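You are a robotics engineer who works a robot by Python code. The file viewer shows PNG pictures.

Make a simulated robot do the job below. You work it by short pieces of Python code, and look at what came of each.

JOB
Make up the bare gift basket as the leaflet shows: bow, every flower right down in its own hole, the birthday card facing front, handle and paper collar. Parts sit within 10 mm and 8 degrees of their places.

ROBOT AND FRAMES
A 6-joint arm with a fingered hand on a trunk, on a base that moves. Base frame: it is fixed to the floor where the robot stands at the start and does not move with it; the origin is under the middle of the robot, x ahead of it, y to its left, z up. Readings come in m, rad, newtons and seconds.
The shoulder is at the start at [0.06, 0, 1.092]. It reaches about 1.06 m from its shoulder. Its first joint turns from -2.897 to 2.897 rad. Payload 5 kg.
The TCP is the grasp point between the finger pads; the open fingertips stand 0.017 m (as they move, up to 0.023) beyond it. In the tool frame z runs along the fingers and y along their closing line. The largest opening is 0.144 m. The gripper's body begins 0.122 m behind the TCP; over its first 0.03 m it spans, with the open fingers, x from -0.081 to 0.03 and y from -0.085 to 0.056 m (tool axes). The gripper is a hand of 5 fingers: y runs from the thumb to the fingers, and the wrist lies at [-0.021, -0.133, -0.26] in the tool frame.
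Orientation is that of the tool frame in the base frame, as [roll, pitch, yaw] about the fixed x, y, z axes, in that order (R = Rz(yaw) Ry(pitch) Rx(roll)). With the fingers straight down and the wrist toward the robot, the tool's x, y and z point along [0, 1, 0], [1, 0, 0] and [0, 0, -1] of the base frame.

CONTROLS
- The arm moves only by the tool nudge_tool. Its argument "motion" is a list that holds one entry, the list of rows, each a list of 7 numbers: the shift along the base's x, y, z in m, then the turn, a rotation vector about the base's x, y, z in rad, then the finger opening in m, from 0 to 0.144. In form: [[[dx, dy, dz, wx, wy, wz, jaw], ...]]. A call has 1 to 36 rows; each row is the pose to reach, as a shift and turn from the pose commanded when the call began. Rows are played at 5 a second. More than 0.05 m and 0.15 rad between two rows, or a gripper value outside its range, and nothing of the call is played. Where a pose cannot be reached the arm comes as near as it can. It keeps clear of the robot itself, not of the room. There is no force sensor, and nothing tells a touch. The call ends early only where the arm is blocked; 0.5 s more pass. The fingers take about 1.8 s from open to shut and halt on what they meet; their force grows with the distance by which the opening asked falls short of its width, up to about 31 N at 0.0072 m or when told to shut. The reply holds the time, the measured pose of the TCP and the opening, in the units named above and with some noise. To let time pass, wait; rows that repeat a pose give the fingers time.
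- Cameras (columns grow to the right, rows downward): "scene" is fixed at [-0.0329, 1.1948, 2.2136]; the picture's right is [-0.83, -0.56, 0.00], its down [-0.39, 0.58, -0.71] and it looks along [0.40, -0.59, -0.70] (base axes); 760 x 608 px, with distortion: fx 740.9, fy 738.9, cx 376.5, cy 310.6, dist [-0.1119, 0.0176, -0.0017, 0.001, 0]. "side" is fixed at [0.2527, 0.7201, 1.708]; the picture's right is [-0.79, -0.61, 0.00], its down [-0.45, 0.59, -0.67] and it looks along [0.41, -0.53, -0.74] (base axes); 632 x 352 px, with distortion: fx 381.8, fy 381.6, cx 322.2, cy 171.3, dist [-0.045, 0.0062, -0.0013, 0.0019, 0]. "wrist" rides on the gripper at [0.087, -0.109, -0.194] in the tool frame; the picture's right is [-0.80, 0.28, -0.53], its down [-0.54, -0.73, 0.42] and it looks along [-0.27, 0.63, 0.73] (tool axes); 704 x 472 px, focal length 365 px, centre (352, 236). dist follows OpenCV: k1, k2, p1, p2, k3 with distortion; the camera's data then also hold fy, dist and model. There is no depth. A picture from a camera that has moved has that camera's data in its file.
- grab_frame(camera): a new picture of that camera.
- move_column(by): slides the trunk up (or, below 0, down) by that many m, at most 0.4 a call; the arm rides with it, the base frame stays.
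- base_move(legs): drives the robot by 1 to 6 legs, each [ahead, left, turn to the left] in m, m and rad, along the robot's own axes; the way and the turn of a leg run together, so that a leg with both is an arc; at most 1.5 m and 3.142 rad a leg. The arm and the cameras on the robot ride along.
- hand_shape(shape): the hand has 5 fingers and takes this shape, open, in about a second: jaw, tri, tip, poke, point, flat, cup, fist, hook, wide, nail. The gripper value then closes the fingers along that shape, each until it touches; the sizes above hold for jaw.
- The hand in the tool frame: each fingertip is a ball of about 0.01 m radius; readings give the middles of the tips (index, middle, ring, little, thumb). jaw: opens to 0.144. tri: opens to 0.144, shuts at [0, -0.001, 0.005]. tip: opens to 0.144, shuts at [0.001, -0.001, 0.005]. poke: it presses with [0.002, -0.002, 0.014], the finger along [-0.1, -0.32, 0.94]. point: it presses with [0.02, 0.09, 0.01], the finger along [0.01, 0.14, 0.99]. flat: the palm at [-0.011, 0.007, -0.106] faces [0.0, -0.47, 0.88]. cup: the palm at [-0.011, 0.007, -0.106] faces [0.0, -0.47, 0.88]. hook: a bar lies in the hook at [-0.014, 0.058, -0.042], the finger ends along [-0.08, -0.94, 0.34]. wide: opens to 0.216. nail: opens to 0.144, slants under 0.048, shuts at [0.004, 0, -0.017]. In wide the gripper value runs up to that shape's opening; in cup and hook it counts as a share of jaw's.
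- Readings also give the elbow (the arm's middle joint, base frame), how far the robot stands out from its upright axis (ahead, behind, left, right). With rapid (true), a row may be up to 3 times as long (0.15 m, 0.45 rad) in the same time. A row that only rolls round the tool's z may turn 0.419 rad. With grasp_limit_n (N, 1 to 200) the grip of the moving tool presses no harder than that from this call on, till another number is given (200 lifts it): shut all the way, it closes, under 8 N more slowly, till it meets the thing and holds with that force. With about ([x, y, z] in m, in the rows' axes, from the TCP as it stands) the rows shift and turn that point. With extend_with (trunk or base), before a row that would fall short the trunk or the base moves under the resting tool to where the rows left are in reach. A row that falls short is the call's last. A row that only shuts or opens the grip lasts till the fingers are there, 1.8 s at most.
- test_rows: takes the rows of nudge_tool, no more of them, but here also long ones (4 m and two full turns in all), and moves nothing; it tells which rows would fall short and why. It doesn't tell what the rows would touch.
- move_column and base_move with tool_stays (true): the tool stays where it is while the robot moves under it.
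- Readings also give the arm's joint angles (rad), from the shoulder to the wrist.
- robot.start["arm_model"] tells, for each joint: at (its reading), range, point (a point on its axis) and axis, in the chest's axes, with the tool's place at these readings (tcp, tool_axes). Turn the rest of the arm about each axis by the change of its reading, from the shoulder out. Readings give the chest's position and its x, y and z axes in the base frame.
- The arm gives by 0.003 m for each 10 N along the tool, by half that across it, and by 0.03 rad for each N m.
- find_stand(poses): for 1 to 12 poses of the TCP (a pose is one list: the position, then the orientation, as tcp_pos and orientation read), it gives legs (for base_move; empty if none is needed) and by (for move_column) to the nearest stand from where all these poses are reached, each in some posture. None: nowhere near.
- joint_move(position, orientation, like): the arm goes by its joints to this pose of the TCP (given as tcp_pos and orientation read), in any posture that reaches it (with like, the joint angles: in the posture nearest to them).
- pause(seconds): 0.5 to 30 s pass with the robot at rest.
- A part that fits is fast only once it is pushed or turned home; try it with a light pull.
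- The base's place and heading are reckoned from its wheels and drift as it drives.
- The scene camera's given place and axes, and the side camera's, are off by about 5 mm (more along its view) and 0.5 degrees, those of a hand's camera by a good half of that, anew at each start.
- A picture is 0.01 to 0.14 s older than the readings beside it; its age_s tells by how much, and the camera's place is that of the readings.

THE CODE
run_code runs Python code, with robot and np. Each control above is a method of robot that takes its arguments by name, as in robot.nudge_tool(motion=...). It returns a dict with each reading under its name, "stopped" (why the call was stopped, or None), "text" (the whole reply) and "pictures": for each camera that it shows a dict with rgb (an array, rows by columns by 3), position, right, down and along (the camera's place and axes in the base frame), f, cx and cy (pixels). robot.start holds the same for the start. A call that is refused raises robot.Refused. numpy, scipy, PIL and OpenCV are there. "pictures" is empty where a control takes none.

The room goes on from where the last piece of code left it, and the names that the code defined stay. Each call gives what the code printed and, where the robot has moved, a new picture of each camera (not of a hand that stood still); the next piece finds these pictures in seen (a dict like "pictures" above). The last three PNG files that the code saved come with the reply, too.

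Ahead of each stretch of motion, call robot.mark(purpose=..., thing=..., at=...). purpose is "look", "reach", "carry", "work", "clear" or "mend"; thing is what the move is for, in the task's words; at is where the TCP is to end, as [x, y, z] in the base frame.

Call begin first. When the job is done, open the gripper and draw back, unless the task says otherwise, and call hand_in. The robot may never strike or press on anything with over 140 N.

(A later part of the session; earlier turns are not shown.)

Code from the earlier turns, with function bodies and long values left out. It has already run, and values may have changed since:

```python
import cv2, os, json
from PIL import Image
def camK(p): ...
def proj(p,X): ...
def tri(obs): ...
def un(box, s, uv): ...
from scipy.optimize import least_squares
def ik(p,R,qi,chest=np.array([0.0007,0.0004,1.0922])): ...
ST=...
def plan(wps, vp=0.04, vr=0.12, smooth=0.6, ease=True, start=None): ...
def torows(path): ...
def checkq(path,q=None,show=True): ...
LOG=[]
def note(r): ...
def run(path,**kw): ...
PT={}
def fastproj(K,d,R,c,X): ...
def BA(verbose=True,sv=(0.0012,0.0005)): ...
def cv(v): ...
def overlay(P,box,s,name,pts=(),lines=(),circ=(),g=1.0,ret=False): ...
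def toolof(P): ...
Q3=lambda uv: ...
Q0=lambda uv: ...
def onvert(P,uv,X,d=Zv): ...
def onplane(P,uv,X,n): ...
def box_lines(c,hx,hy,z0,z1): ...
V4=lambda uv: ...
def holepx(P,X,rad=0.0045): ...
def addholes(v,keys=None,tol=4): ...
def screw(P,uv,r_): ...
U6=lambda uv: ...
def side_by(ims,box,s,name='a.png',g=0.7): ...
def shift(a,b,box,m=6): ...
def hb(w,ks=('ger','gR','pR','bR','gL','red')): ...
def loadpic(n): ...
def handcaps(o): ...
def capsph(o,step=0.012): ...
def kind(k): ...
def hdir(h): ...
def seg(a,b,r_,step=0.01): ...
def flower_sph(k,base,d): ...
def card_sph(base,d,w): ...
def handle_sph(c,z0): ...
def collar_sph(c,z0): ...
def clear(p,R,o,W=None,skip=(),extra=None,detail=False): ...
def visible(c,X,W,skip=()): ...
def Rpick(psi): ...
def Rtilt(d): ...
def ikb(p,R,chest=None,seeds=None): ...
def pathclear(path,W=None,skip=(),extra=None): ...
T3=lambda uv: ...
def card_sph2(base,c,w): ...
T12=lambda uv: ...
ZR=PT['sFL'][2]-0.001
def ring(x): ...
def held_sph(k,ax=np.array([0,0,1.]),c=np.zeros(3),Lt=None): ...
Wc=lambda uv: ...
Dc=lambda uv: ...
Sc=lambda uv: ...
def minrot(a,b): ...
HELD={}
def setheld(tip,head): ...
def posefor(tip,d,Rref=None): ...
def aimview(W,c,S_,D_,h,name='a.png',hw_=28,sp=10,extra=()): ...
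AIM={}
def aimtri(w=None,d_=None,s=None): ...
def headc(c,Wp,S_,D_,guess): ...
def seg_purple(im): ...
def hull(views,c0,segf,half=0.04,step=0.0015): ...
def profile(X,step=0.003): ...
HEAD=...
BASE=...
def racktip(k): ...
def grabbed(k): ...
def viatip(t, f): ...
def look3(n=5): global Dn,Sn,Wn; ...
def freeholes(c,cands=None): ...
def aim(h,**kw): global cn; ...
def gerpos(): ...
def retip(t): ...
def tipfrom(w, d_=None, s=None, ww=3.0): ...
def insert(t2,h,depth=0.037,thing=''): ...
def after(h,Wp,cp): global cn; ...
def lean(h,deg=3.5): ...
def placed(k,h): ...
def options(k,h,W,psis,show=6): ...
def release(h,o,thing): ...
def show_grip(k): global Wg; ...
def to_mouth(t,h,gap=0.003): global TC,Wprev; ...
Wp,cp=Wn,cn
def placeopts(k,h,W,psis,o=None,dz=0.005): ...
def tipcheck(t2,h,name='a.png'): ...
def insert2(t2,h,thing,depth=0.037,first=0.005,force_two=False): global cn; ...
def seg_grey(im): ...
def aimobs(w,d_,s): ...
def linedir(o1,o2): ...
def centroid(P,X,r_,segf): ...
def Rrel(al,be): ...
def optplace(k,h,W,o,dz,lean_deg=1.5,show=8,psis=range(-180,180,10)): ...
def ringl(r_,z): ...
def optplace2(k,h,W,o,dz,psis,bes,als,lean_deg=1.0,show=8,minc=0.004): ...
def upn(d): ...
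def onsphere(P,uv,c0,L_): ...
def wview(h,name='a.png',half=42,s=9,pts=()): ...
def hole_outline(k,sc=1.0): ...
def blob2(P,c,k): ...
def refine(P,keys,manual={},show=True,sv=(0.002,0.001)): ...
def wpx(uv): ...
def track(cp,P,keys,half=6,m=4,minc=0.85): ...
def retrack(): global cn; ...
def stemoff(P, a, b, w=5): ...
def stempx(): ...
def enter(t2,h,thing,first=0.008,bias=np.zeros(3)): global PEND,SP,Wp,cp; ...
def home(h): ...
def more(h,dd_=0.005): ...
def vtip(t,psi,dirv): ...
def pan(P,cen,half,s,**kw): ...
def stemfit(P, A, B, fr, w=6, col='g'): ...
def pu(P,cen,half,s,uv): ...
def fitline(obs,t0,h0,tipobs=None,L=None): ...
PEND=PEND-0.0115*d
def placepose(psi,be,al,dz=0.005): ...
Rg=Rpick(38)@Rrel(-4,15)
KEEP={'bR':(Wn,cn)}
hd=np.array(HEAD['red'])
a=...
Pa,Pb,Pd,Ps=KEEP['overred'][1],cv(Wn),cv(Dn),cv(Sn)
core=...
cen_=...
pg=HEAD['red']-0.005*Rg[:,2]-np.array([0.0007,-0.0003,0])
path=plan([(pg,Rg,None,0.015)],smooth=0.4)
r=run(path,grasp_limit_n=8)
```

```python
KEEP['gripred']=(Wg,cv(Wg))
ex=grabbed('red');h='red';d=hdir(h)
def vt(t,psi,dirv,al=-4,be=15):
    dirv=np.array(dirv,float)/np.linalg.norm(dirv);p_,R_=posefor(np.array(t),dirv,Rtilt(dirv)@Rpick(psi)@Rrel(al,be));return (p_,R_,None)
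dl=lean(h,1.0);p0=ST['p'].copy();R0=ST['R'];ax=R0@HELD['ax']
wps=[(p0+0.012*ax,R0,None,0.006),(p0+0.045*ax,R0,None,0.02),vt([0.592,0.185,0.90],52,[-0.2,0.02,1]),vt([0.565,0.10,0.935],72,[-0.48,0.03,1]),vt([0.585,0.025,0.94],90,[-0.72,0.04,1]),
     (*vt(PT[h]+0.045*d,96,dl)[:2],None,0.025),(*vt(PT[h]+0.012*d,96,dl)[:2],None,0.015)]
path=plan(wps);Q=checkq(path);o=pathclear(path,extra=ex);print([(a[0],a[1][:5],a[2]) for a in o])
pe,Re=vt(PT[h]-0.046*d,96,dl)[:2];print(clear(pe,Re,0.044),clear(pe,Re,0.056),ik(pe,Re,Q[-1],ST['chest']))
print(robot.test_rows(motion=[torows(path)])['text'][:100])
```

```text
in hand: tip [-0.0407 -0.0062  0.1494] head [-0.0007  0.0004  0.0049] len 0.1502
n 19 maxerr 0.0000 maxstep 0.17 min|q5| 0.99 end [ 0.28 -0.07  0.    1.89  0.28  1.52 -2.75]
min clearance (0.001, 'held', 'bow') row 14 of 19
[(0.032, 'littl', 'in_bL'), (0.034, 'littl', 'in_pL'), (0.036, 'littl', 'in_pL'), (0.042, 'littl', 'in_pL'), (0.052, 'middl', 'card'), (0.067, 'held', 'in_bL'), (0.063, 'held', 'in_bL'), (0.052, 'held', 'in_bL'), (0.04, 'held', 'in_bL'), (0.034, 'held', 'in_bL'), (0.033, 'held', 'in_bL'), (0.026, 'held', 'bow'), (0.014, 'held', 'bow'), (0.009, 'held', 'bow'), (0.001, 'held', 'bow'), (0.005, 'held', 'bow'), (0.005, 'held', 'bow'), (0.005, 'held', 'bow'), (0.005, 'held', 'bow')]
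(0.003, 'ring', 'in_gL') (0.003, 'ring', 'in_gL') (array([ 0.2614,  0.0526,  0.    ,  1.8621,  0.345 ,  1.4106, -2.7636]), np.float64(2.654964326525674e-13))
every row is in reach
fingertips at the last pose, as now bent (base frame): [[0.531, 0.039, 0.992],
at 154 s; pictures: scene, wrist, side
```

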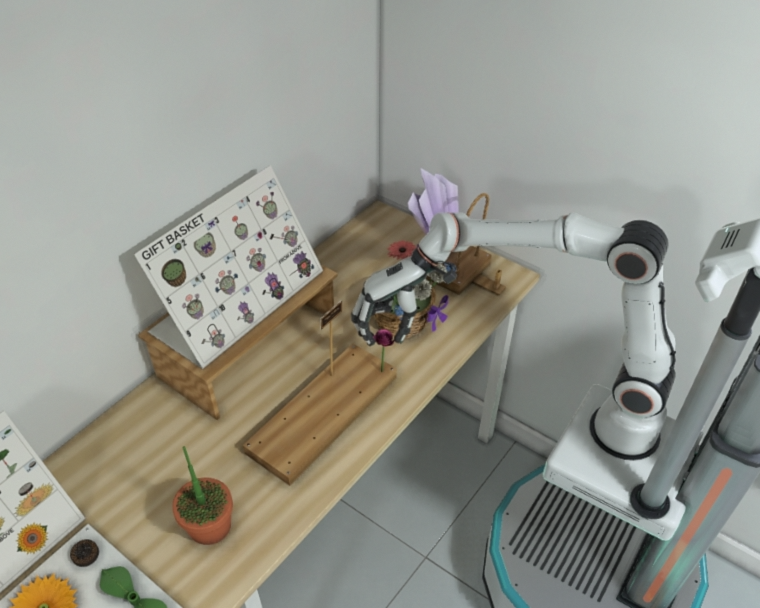

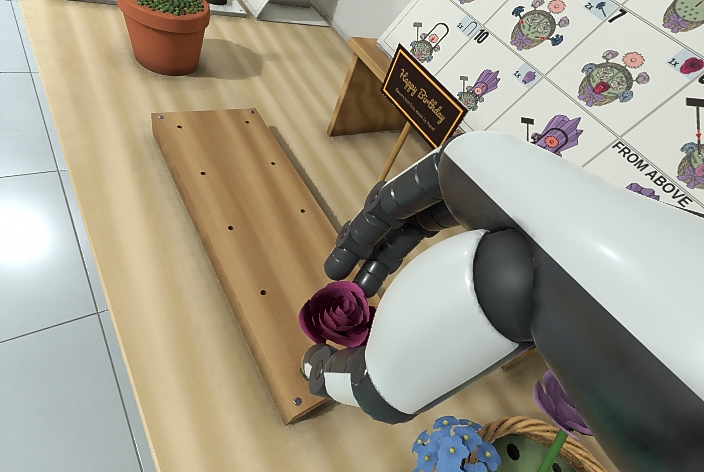

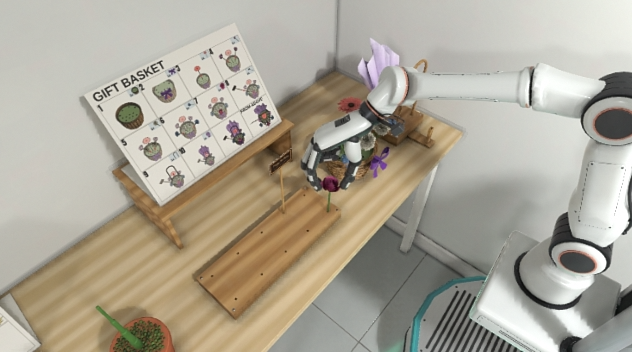

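```python
dl=lean(h,2.0);best=[]
for psi in range(84,108,2):
    pe,Re=vt(PT[h]+0.0*d-0.046*dl+ (dl-d)*0.0,psi,dl)[:2];best.append((clear(pe,Re,0.056),psi))
print(best);psi=max(best,key=lambda a:(a[0][0],-abs(a[1]-95)))[1]
wps=[(p0+0.012*ax,R0,None,0.006),(p0+0.045*ax,R0,None,0.02),vt([0.592,0.185,0.90],52,[-0.2,0.02,1]),vt([0.565,0.10,0.94],72,[-0.48,0.03,1]),vt([0.583,0.022,0.958],88,[-0.72,0.04,1]),
     (*vt(PT[h]+0.05*d+[0.003,0,0.005],psi,dl)[:2],None,0.025),(*vt(PT[h]+0.012*d,psi,dl)[:2],None,0.015)]
path=plan(wps);Q=checkq(path);o=pathclear(path,extra=ex);print([(a[0],a[1][:5],a[2]) for a in o[10:]])
assert min(a[0] for a in o)>=0.003
robot.mark(purpose='carry',thing='red rose',at=list(map(float,path[-1][0])))
r=run(path);print(r['fingertips'])
look3();cn=cv(Wn);aimview(Wn,cn,Sn,Dn,h);print('head shift vs grip',shift(Wg,Wn,(305,295,360,335)))
```

```text
[((-0.001, 'middle', 'in_gL'), 84), ((0.001, 'middle', 'in_gL'), 86), ((0.002, 'middle', 'in_gL'), 88), ((0.003, 'middle', 'in_gL'), 90), ((0.004, 'ring', 'in_gL'), 92), ((0.004, 'ring', 'in_gL'), 94), ((0.004, 'ring', 'in_gL'), 96), ((0.004, 'ring', 'in_gL'), 98), ((0.004, 'ring', 'in_gL'), 100), ((0.003, 'thumb', 'in_gR'), 102), ((0.002, 'thumb', 'in_gR'), 104), ((0.0, 'thumb', 'in_gR'), 106)]
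n 19 maxerr 0.0000 maxstep 0.18 min|q5| 0.99 end [ 0.29 -0.09  0.    1.92  0.32  1.49 -2.75]
min clearance (0.004, 'held', 'bow') row 18 of 19
[(0.032, 'held', 'in_bL'), (0.029, 'held', 'bow'), (0.024, 'held', 'in_gL'), (0.018, 'held', 'bow'), (0.01, 'held', 'bow'), (0.01, 'held', 'bow'), (0.007, 'held', 'bow'), (0.006, 'held', 'bow'), (0.004, 'held', 'bow')]
t 158.5 stop None tcp [0.5412 0.0086 1.0026] err mm [ 0.3 -0.4  0.9] rot deg [-0.05  0.05  0.24] open 0.0441 q [ 0.3  -0.09  0.    1.92  0.32  1.5  -2.75]
[[0.0132, 0.0311, 0.0051], [-0.0125, 0.0319, 0.006], [-0.0362, -0.0074, -0.093], [-0.0519, -0.0087, -0.1001], [-0.0002, -0.0336, 0.0035]]
head shift vs grip (array([1.  , 0.75]), 0.61)
at 158 s; pictures: scene, wrist, side, a.png
```

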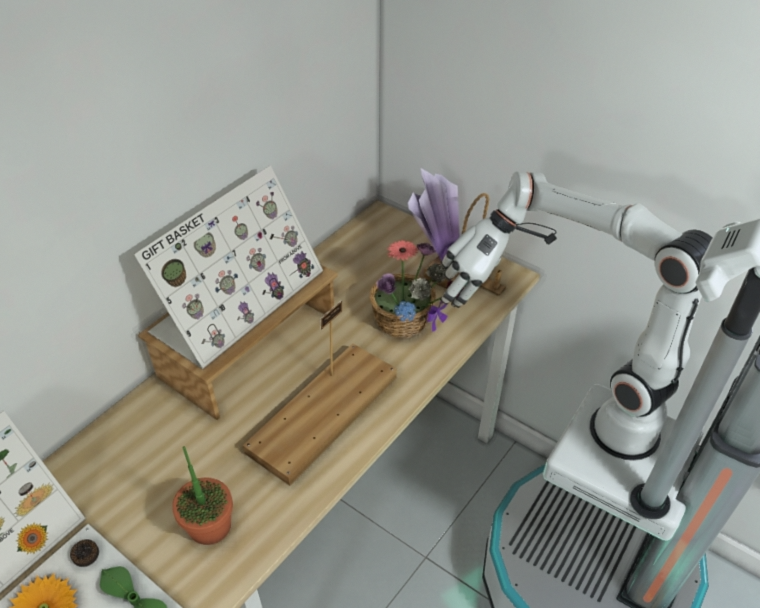

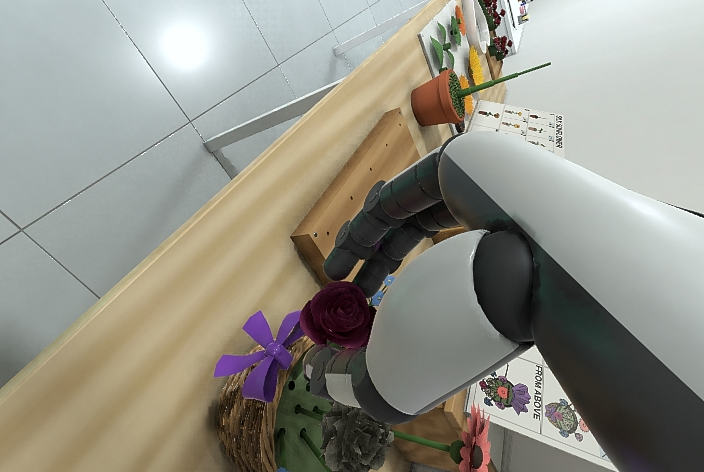

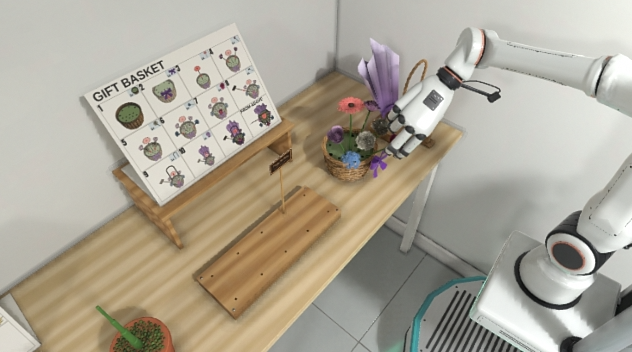

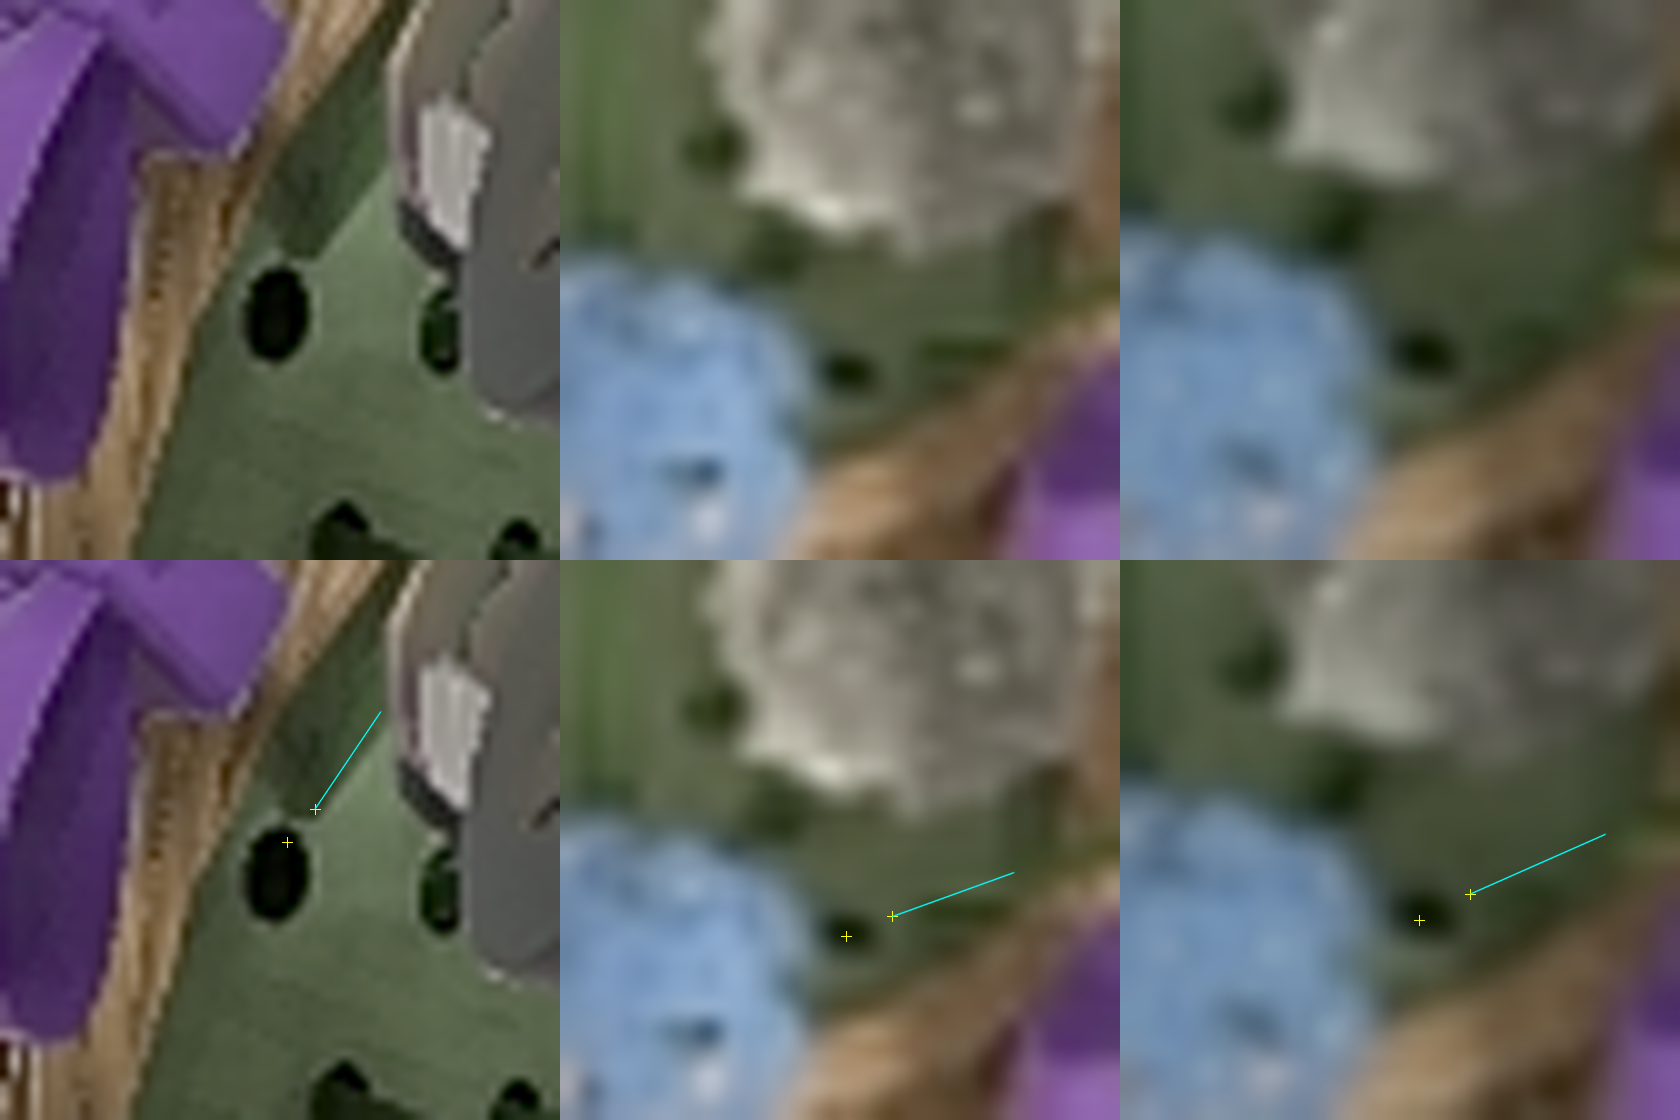

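```python
look3(16);cn=cv(Wn)
def enh(P,box,s,lo=None,hi=None,mode='rgb'):
    x0,y0,x1,y1=box;im=P['rgb'][y0:y1,x0:x1].astype(np.float32)
    c=cv2.resize(im,None,fx=s,fy=s,interpolation=cv2.INTER_CUBIC)
    if mode=='g':
        g=(c[...,1]-0.5*(c[...,0]+c[...,2]))/(c.sum(2)/3+5);c=np.repeat(np.clip((g-lo)/(hi-lo),0,1)[...,None]*255,3,2)
    else:c=np.clip((c-lo)/(hi-lo),0,1)*255
    return c.astype(np.uint8)
Pd,Ps=cv(Dn),cv(Sn);rows=[[],[]];BX={}
for key,P,hf,s in(('W',cn,28,10),('D',Pd,14,20),('S',Ps,14,20)):
    u=np.round(proj(P,PT[h]+0.02*d)[0]).astype(int);box=(u[0]-hf,u[1]-hf,u[0]+hf,u[1]+hf);AIM[key]=(box,s,P)
    rows[0].append(enh(P,box,s,20,125));rows[1].append(enh(P,box,s,0.1,0.65,'g'))
Image.fromarray(np.vstack([np.hstack(r_) for r_ in rows])).save('a.png');print(Wn['rgb'].dtype)
```

```text
uint8
at 158 s; pictures: a.png
```

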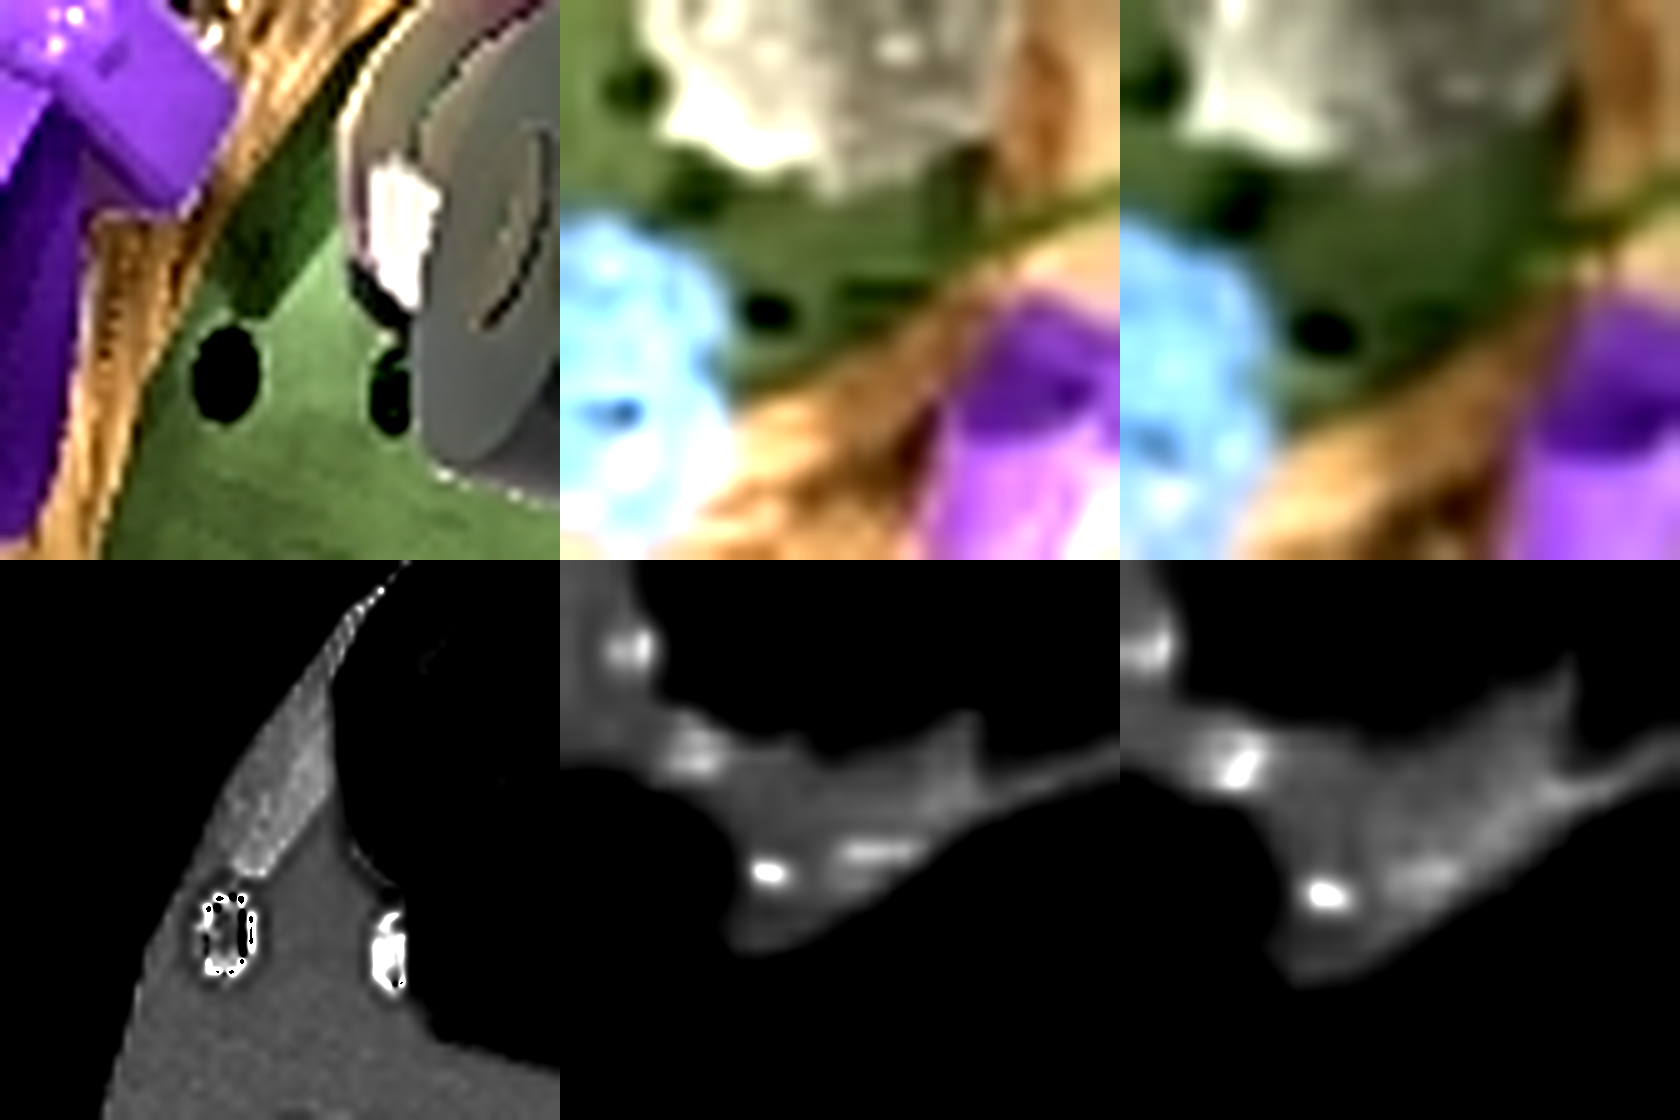

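```python
print(list(PT.keys()))
c0=cv(Wn)
overlay(c0,(200,90,440,472),3,'b.png',pts=list(PT.values()),g=0.7)
hole=np.array(un(AIM['W'][0],10,(226,374)));print(hole,blob2(Wn,c0,'red'),proj(c0,PT['red']))
t=ST['p']+ST['R']@HELD['tip'];hd=ST['p']+ST['R']@HELD['head'];mid=(t+hd)/2
a=[pan(Pd,mid,28,10,g=0.7),pan(Ps,mid,28,10,g=0.7)]
b=[pan(P,mid,28,10,g=0.7,pts=[hd,t,PT[h]],lines=[np.array([t,hd])]) for P in(Pd,Ps)]
Image.fromarray(np.vstack([np.hstack(a),np.hstack(b)])).save('a.png')
```

```text
['hL', 'cL', 'cR', 'hR', 'card', 'pL', 'ger', 'pR', 'bL', 'gL', 'gR', 'bR', 'red', 'pkBL', 'pkBR', 'pkTL', 'pkTR', 'pkC', 'sFL', 'sFR', 'sBR', 'stFL', 'colL', 'colR', 'tabc', 'rsBR', 'shelf', 'lfBR', 'ctip', 'rsFR', 'gerC', 'gerB', 'g33', 'g32', 'g23', 'g43', 'empty', 'rsFL', 'cardB']
[291.15 384.95] [291.1572 384.6808] [[292.2441 381.7442]]
at 158 s; pictures: b.png, a.png
```

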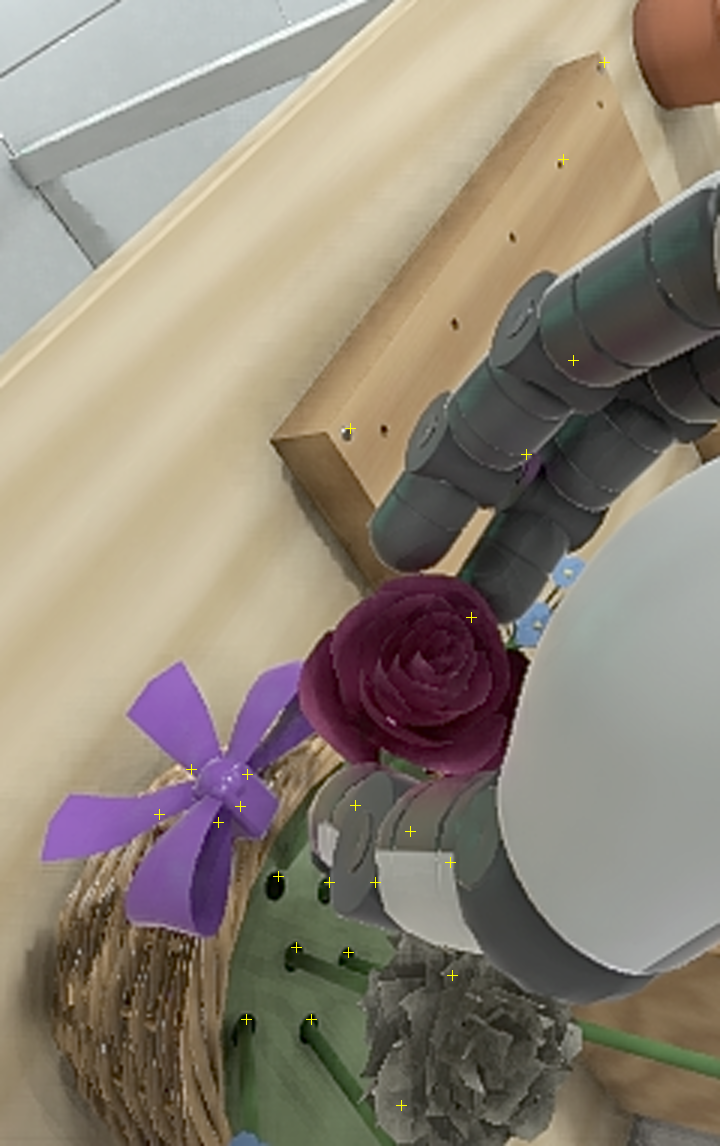

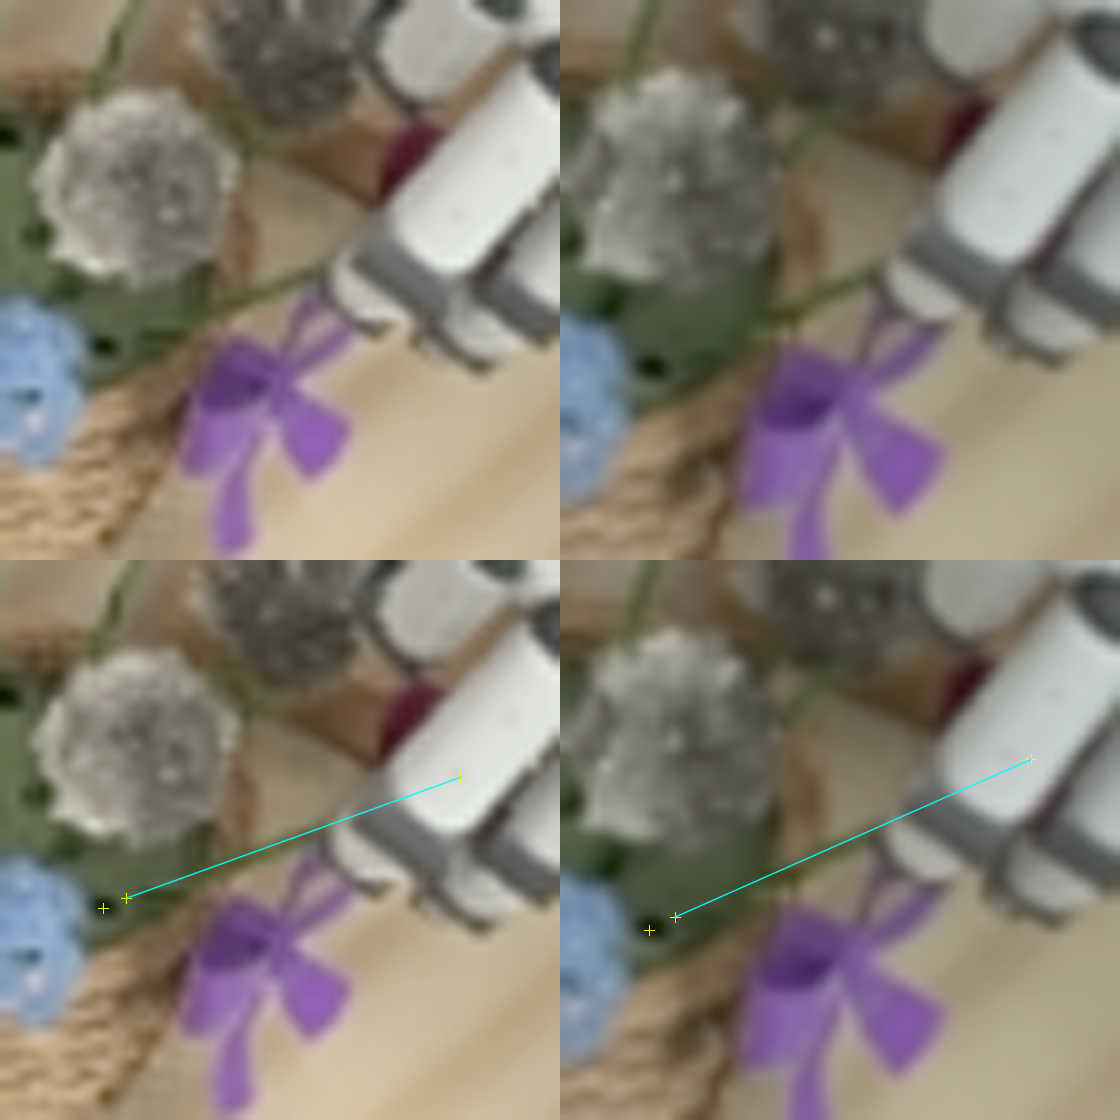

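```python
U=lambda uv:np.array(un((200,90,440,472),3,uv))
cn=refine(Wn,[],manual={'red':np.array([291.15,384.75]),'rsFR':U((346,434)),'empty':U((560,163)),'rsFL':U((599,67)),'pR':U((307,1032)),'bR':U((243,1031)),'gR':U((292,958))},sv=(0.003,0.002))
od2=stemfit(Pd,t,hd,[0.3,0.38,0.46,0.52],3);os2=stemfit(Ps,t,hd,[0.3,0.38,0.46,0.52],3)
od=[pu(Pd,mid,28,10,x) for x in[(235,305),(305,274)]];os_=[pu(Ps,mid,28,10,(x-560,y)) for x,y in[(790,315),(860,280)]];print(od2,od,os2,os_)
tipw=np.array(un(AIM['W'][0],10,(250,299)));w2=np.array(un(AIM['W'][0],10,(310,215)))
t1,h1=fitline([(cn,[w2],0.6),(Pd,od2,0.4),(Ps,os2,0.4)],t,hd,(cn,tipw),0.1502)
print(t1,h1,(t1-t)*1000,(h1-hd)*1000);ax=(h1-t1)/np.linalg.norm(h1-t1);print(ax,d,np.degrees(np.arccos(ax@d)),(t1-PT[h])@d)
b=[pan(P,mid,28,10,g=0.6,pts=[h1,t1,PT[h]],lines=[np.array([t1,h1])]) for P in(Pd,Ps)]+[pan(cn,PT[h],28,10,g=0.6,pts=[t1,PT[h]],lines=[np.array([t1,h1])])]
Image.fromarray(np.hstack(b)).save('a.png')
```

```text
refine [-3.3 -3.3 -1.6 -0.1 -1.   1.9] {'red': 0.4, 'rsFR': 0.1, 'empty': 0.1, 'rsFL': 0.3, 'pR': 0.5, 'bR': 0.1, 'gR': 0.1}
[[373.4036 152.1201]
 [376.111  151.5553]
 [378.6944 150.4994]
 [380.528  149.3203]] [array([375.05, 152.05]), array([382.05, 148.95])] [[430.44   302.1594]
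 [433.2928 301.0733]
 [436.0984 299.8026]
 [438.0639 298.4849]] [array([431.55, 302.05]), array([438.55, 298.55])]
res [ 0.1 -1.   0.3  0.4 -0.6 -0.3  0.4  0.7 -0.1  0.   0.   0.  -0. ] sd mm [ 2.   0.9  2.1  3.6 13.9  2.8]
[0.6405 0.0071 0.8847] [ 0.5403 -0.0083  0.9955] [-2.4387  3.0708 -0.3961] [ -3.3229 -17.6688  -2.0635]
[-0.6672 -0.1024  0.7378] [-0.635   0.0343  0.7718] 8.28416057864418 0.013347974807398093
at 158 s; pictures: a.png
```

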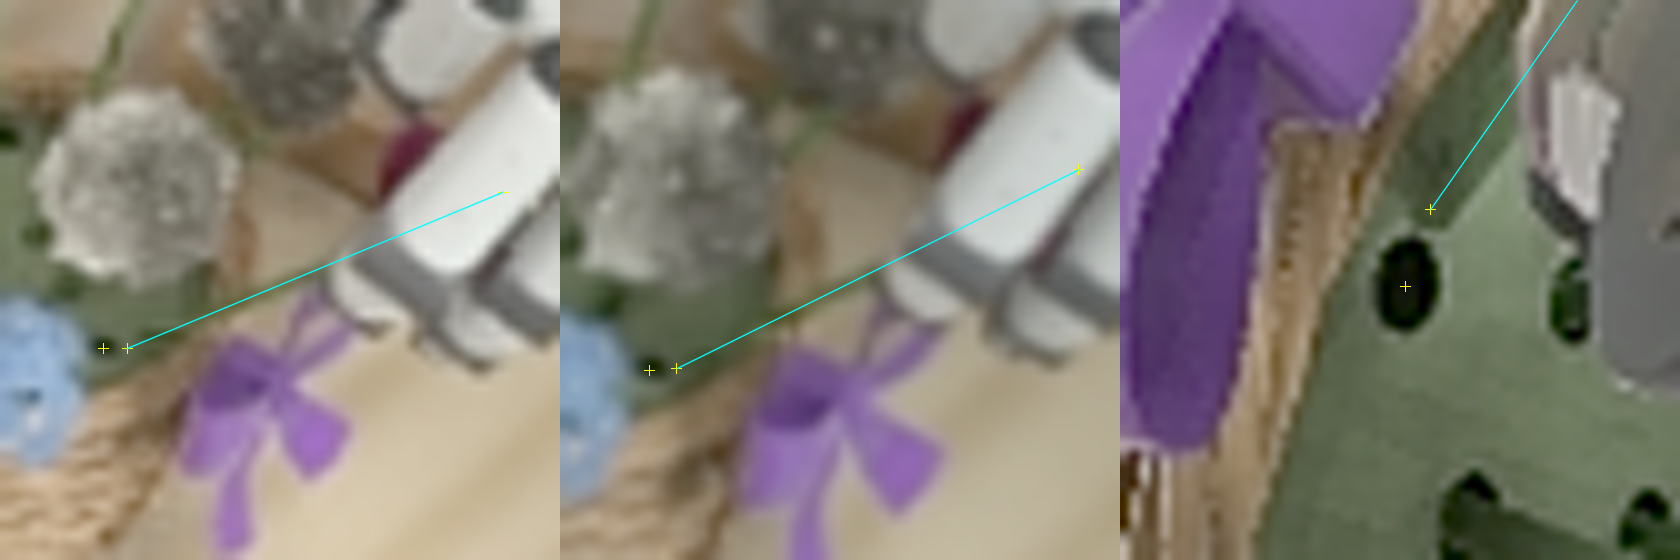

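```python
def fitline2(obs,t0,h0,tipobs,L,sh=0.0015):
    def f(x):
        A,B=x[:3],x[3:];r=[]
        for P,us,sg in obs:
            a,b=proj(P,A)[0],proj(P,B)[0];e=(b-a)/np.linalg.norm(b-a);n=np.array([-e[1],e[0]])
            r+=[(u-a)@n/sg for u in us]
        for P,u,sg in tipobs:r+=list((proj(P,A)[0]-u)/sg)
        r+=list((B-h0)/sh)+[(np.linalg.norm(B-A)-L)/0.001]
        return np.array(r)
    r=least_squares(f,np.r_[t0,h0],x_scale=0.001);C=np.linalg.inv(r.jac.T@r.jac);print('res',np.round(r.fun,1),'sd mm',np.round(np.sqrt(np.diag(C))*1000,1));return r.x[:3],r.x[3:]
hm=ST['pm']+ST['Rm']@HELD['head']
t1,h1=fitline2([(cn,[w2],0.8),(Pd,od2,0.4),(Ps,os2,0.4)],t,hm,[(cn,tipw,0.3)],0.1502)
print(t1,h1,(t1-t)*1000,(h1-hd)*1000);ax=(h1-t1)/np.linalg.norm(h1-t1);print(ax,d,np.degrees(np.arccos(ax@d)),(t1-PT[h])@d)
print(np.round(proj(Pd,t1),1),un(AIM['D'][0],20,(840-560,295)),np.round(proj(Ps,t1),1),un(AIM['S'][0],20,(1395-1120,320)))
```

```text
res [-0.5 -1.1  0.1  0.1 -0.9 -0.3  0.4  0.7 -0.1 -0.   0.   0.2 -0.1  0.2 -0. ] sd mm [1.3 0.6 1.3 1.2 1.5 1.3]
[0.6411 0.0074 0.8841] [0.5441 0.0088 0.9988] [-1.8634  3.3245 -1.008 ] [ 0.5097 -0.6122  1.1869]
[-0.6456  0.0095  0.7636] [-0.635   0.0343  0.7718] 1.6141001450247205 0.012519080726495524
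[[364.  156.5]] (np.float64(365.525), np.float64(155.275)) [[419.9 307.5]] (np.float64(421.275), np.float64(306.525))
at 158 s; pictures: none, as the robot has not moved
```

```python
K,dd,R,c=camK(cn);TC=R@(t1-c);Wprev=Wn;setheld(t1,h1);dl=lean(h,1.5)
pa,Ra=posefor(PT[h]+0.003*d,dl)
robot.mark(purpose='carry',thing='red rose',at=list(map(float,pa)))
r=run(plan([(pa+0.004*d,Ra,None,0.006),(pa,Ra,None,0.005)],smooth=0.35))
cp=cn;look3(12)
def refine2(P,cp,keys,m=5,sv=(0.003,0.002)):
    # track from the last registered picture, starting from its correction
    out=track(cp,P,keys,m=m);return refine(P,[],out,sv=sv)
TRK=['pR','bR','gR','rsFR','empty','rsFL','pkC']
cn=refine2(Wn,cp,TRK[:-1]);K,dd,R,c=camK(cn);t2=c+R.T@TC;off=t2-PT[h];print('height',off@d,'lat',(off-d*(off@d))*1000,shift(Wprev,Wn,(305,295,360,335)))
def tipenh(t2,h,lo=20,hi=125,name='a.png'):
    rows=[[],[]]
    for key,P,hf,s in(('W',cn,20,14),('D',cv(Dn),14,20),('S',cv(Sn),14,20)):
        u=np.round(proj(P,PT[h]+0.01*hdir(h))[0]).astype(int);box=(u[0]-hf,u[1]-hf,u[0]+hf,u[1]+hf);AIM[key]=(box,s,P)
        Q_=dict(P);Q_['rgb']=(np.clip((P['rgb'].astype(float)-lo)/(hi-lo),0,1)*255).astype(np.uint8)
        rows[0].append(overlay(Q_,box,s,'',ret=True));rows[1].append(overlay(Q_,box,s,'',pts=[PT[h]],circ=[(t2,0.0025)],lines=[np.array([t2,t2+0.06*(ST['R']@HELD['ax'])])],ret=True))
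    Image.fromarray(np.vstack([np.hstack(r_) for r_ in rows])).save(name)
tipenh(t2,h,5,135)
```

```text
in hand: tip [-0.0388 -0.0028  0.1495] head [-0.0016 -0.0003  0.004 ] len 0.1502
t 159.5 stop None tcp [0.5459 0.009  0.9954] err mm [-1.2 -0.4  1. ] rot deg [-0.21  0.21  0.08] open 0.0442 q [ 0.28 -0.09  0.    1.94  0.34  1.43 -2.72]
refine [-1.4 -1.2 -3.9 -1.7 -0.8  1.5] {'pR': 0.1, 'bR': 0.2, 'gR': 0.1, 'rsFR': 0.3, 'empty': 0.1, 'rsFL': 0.0}
height 0.0030965976861411 lat [-0.7463  0.4835 -0.6355] (array([-0.125, -0.125]), 0.98)
at 160 s; pictures: scene, wrist, side, a.png
```

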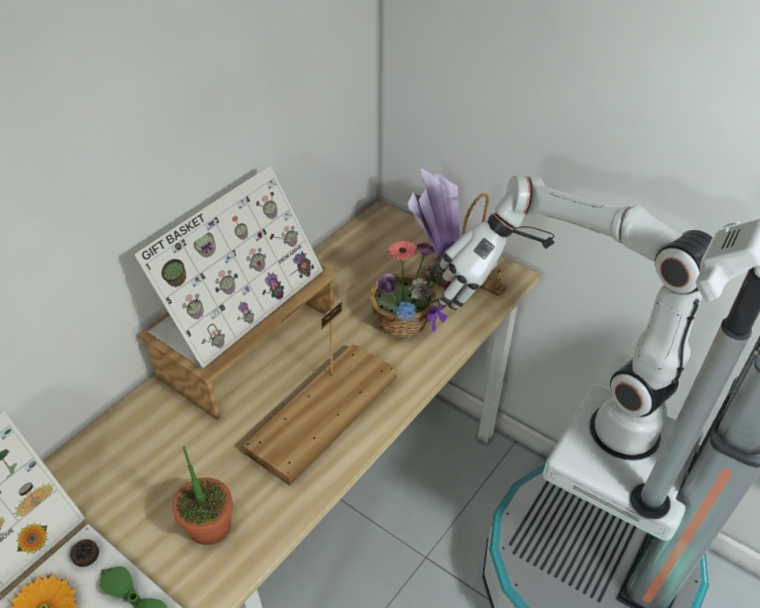

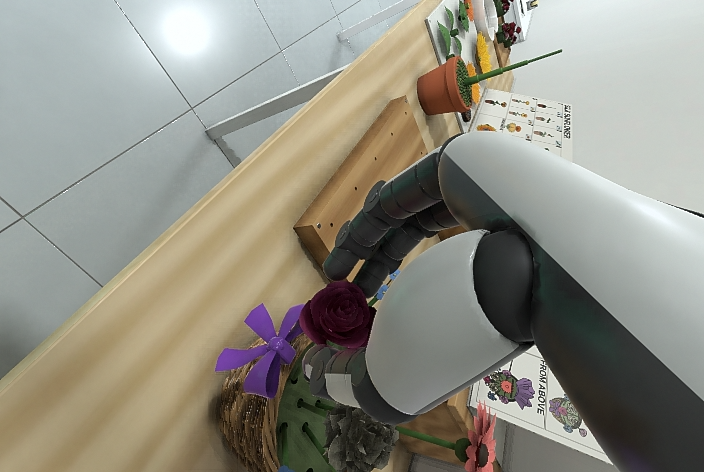

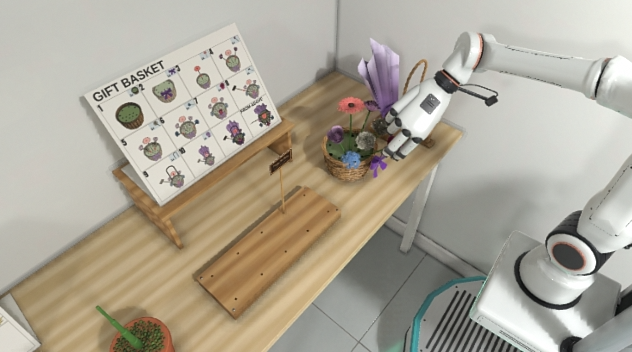

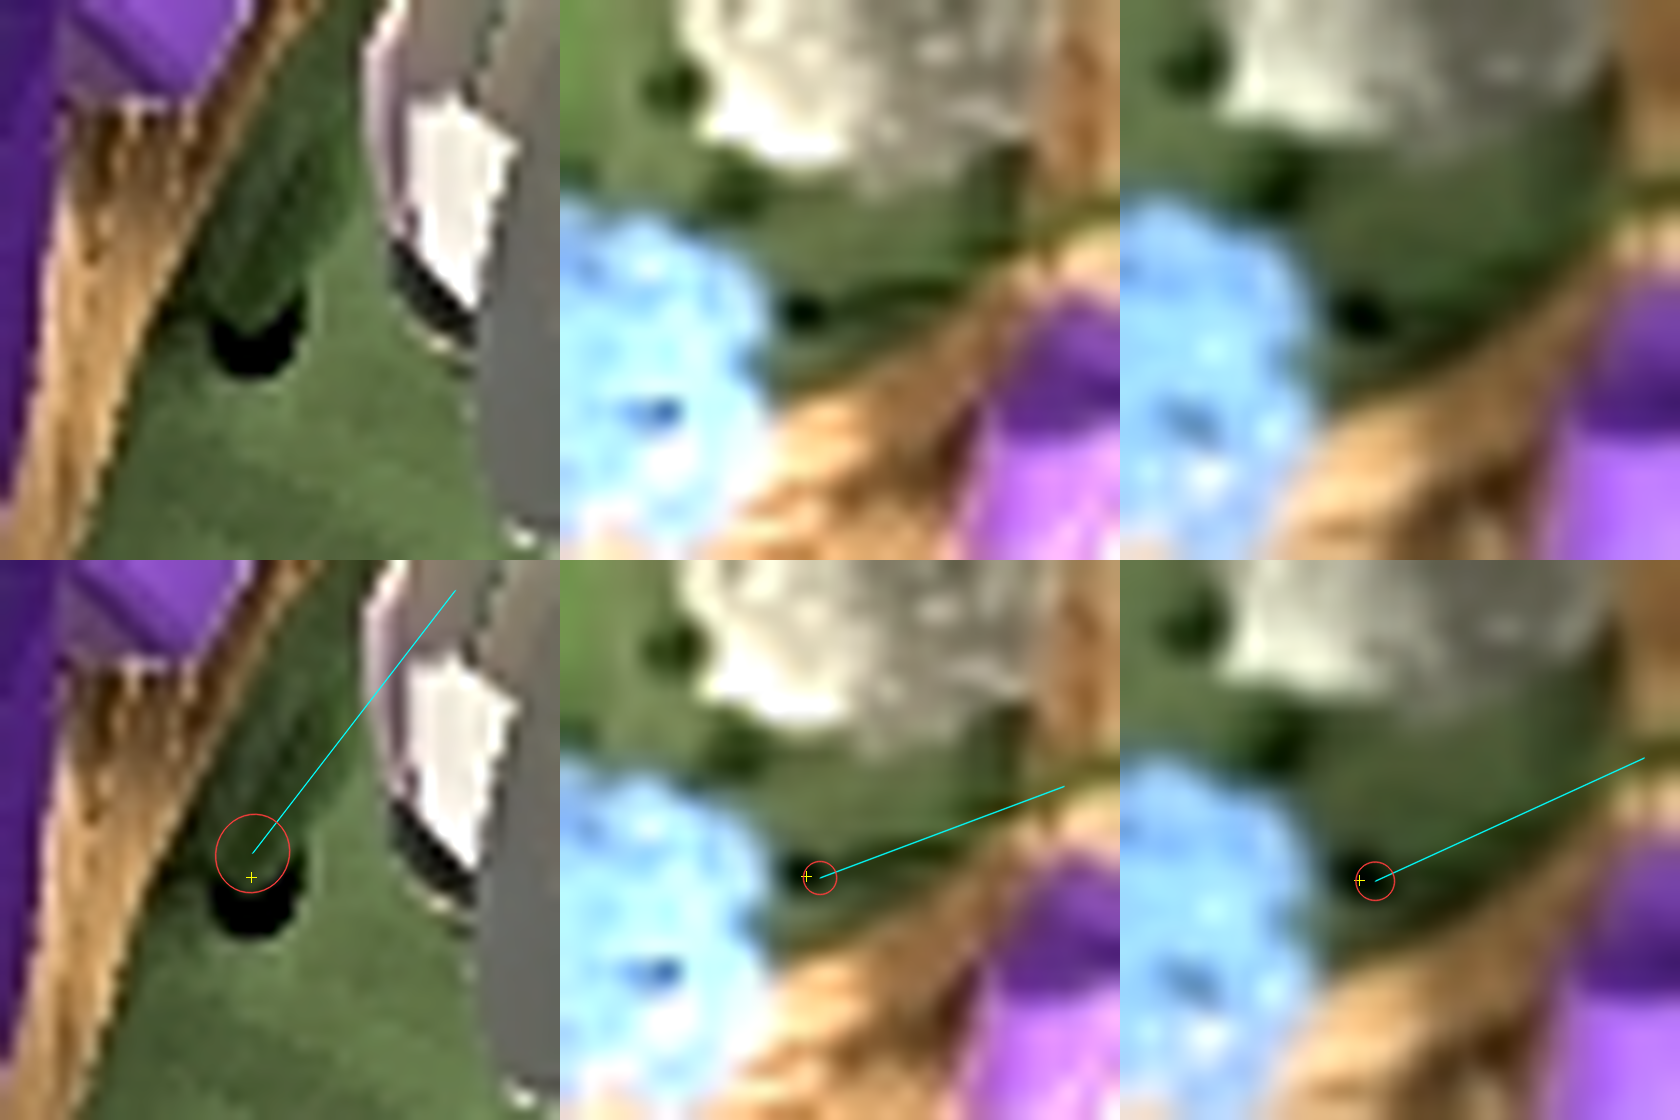

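```python
def enter2(t2,h,thing,depth,first=0.008,bias=np.zeros(3),box=(305,295,360,335)):
    global cn,Wp,PEND
    d=hdir(h);dl=PT[h]+bias-t2;h0=-dl@d;dl-=d*(dl@d);Wp,cp=Wn,cn;print('lateral mm',np.round(dl*1000,1),'height %.4f'%h0)
    p1_=ST['p']+dl;Ra=ST['R'];PEND=p1_-d*(h0+depth);robot.mark(purpose='work',thing=thing,at=list(map(float,PEND)))
    r=run([(p1_-0.001*d,Ra,ST['o'])]+plan([(p1_-d*(h0+first),Ra,None,0.003)],start=(p1_-0.001*d,Ra,ST['o']),smooth=0.3))
    look3(8);cn=refine2(Wn,cp,TRK);K,dd,R,c=camK(cn);t3=c+R.T@TC;off=t3-PT[h];dep=-off@d;off+=dep*d;sh=shift(Wp,Wn,box)
    print('depth %.4f'%dep,'offset',np.round(off*1000,1),'shift',sh)
    return dep>first-0.0025 and np.abs(sh[0]).max()<0.7,t3
TRK=['pR','bR','gR','rsFR','empty','rsFL']
ok,t3=enter2(t2,h,'red rose',0.048);print(ok);tipenh(t3,h,5,135)
```

```text
lateral mm [ 0.7 -0.5  0.6] height 0.0031
t 161.0 stop None tcp [0.5544 0.0095 0.9871] err mm [-0.5  1.   0.6] rot deg [-0.09  0.05  0.13] open 0.0442 q [ 0.27 -0.07  0.    1.93  0.35  1.41 -2.73]
refine [-2.6 -2.3 -2.3  0.1 -0.5  1.8] {'pR': 0.1, 'bR': 0.1, 'gR': 0.1, 'rsFR': 0.1, 'empty': 0.1, 'rsFL': 0.1}
depth 0.0080 offset [ 0.1 -0.1  0.1] shift (array([-0.125, -0.125]), 0.95)
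True
at 161 s; pictures: scene, wrist, side, a.png
```

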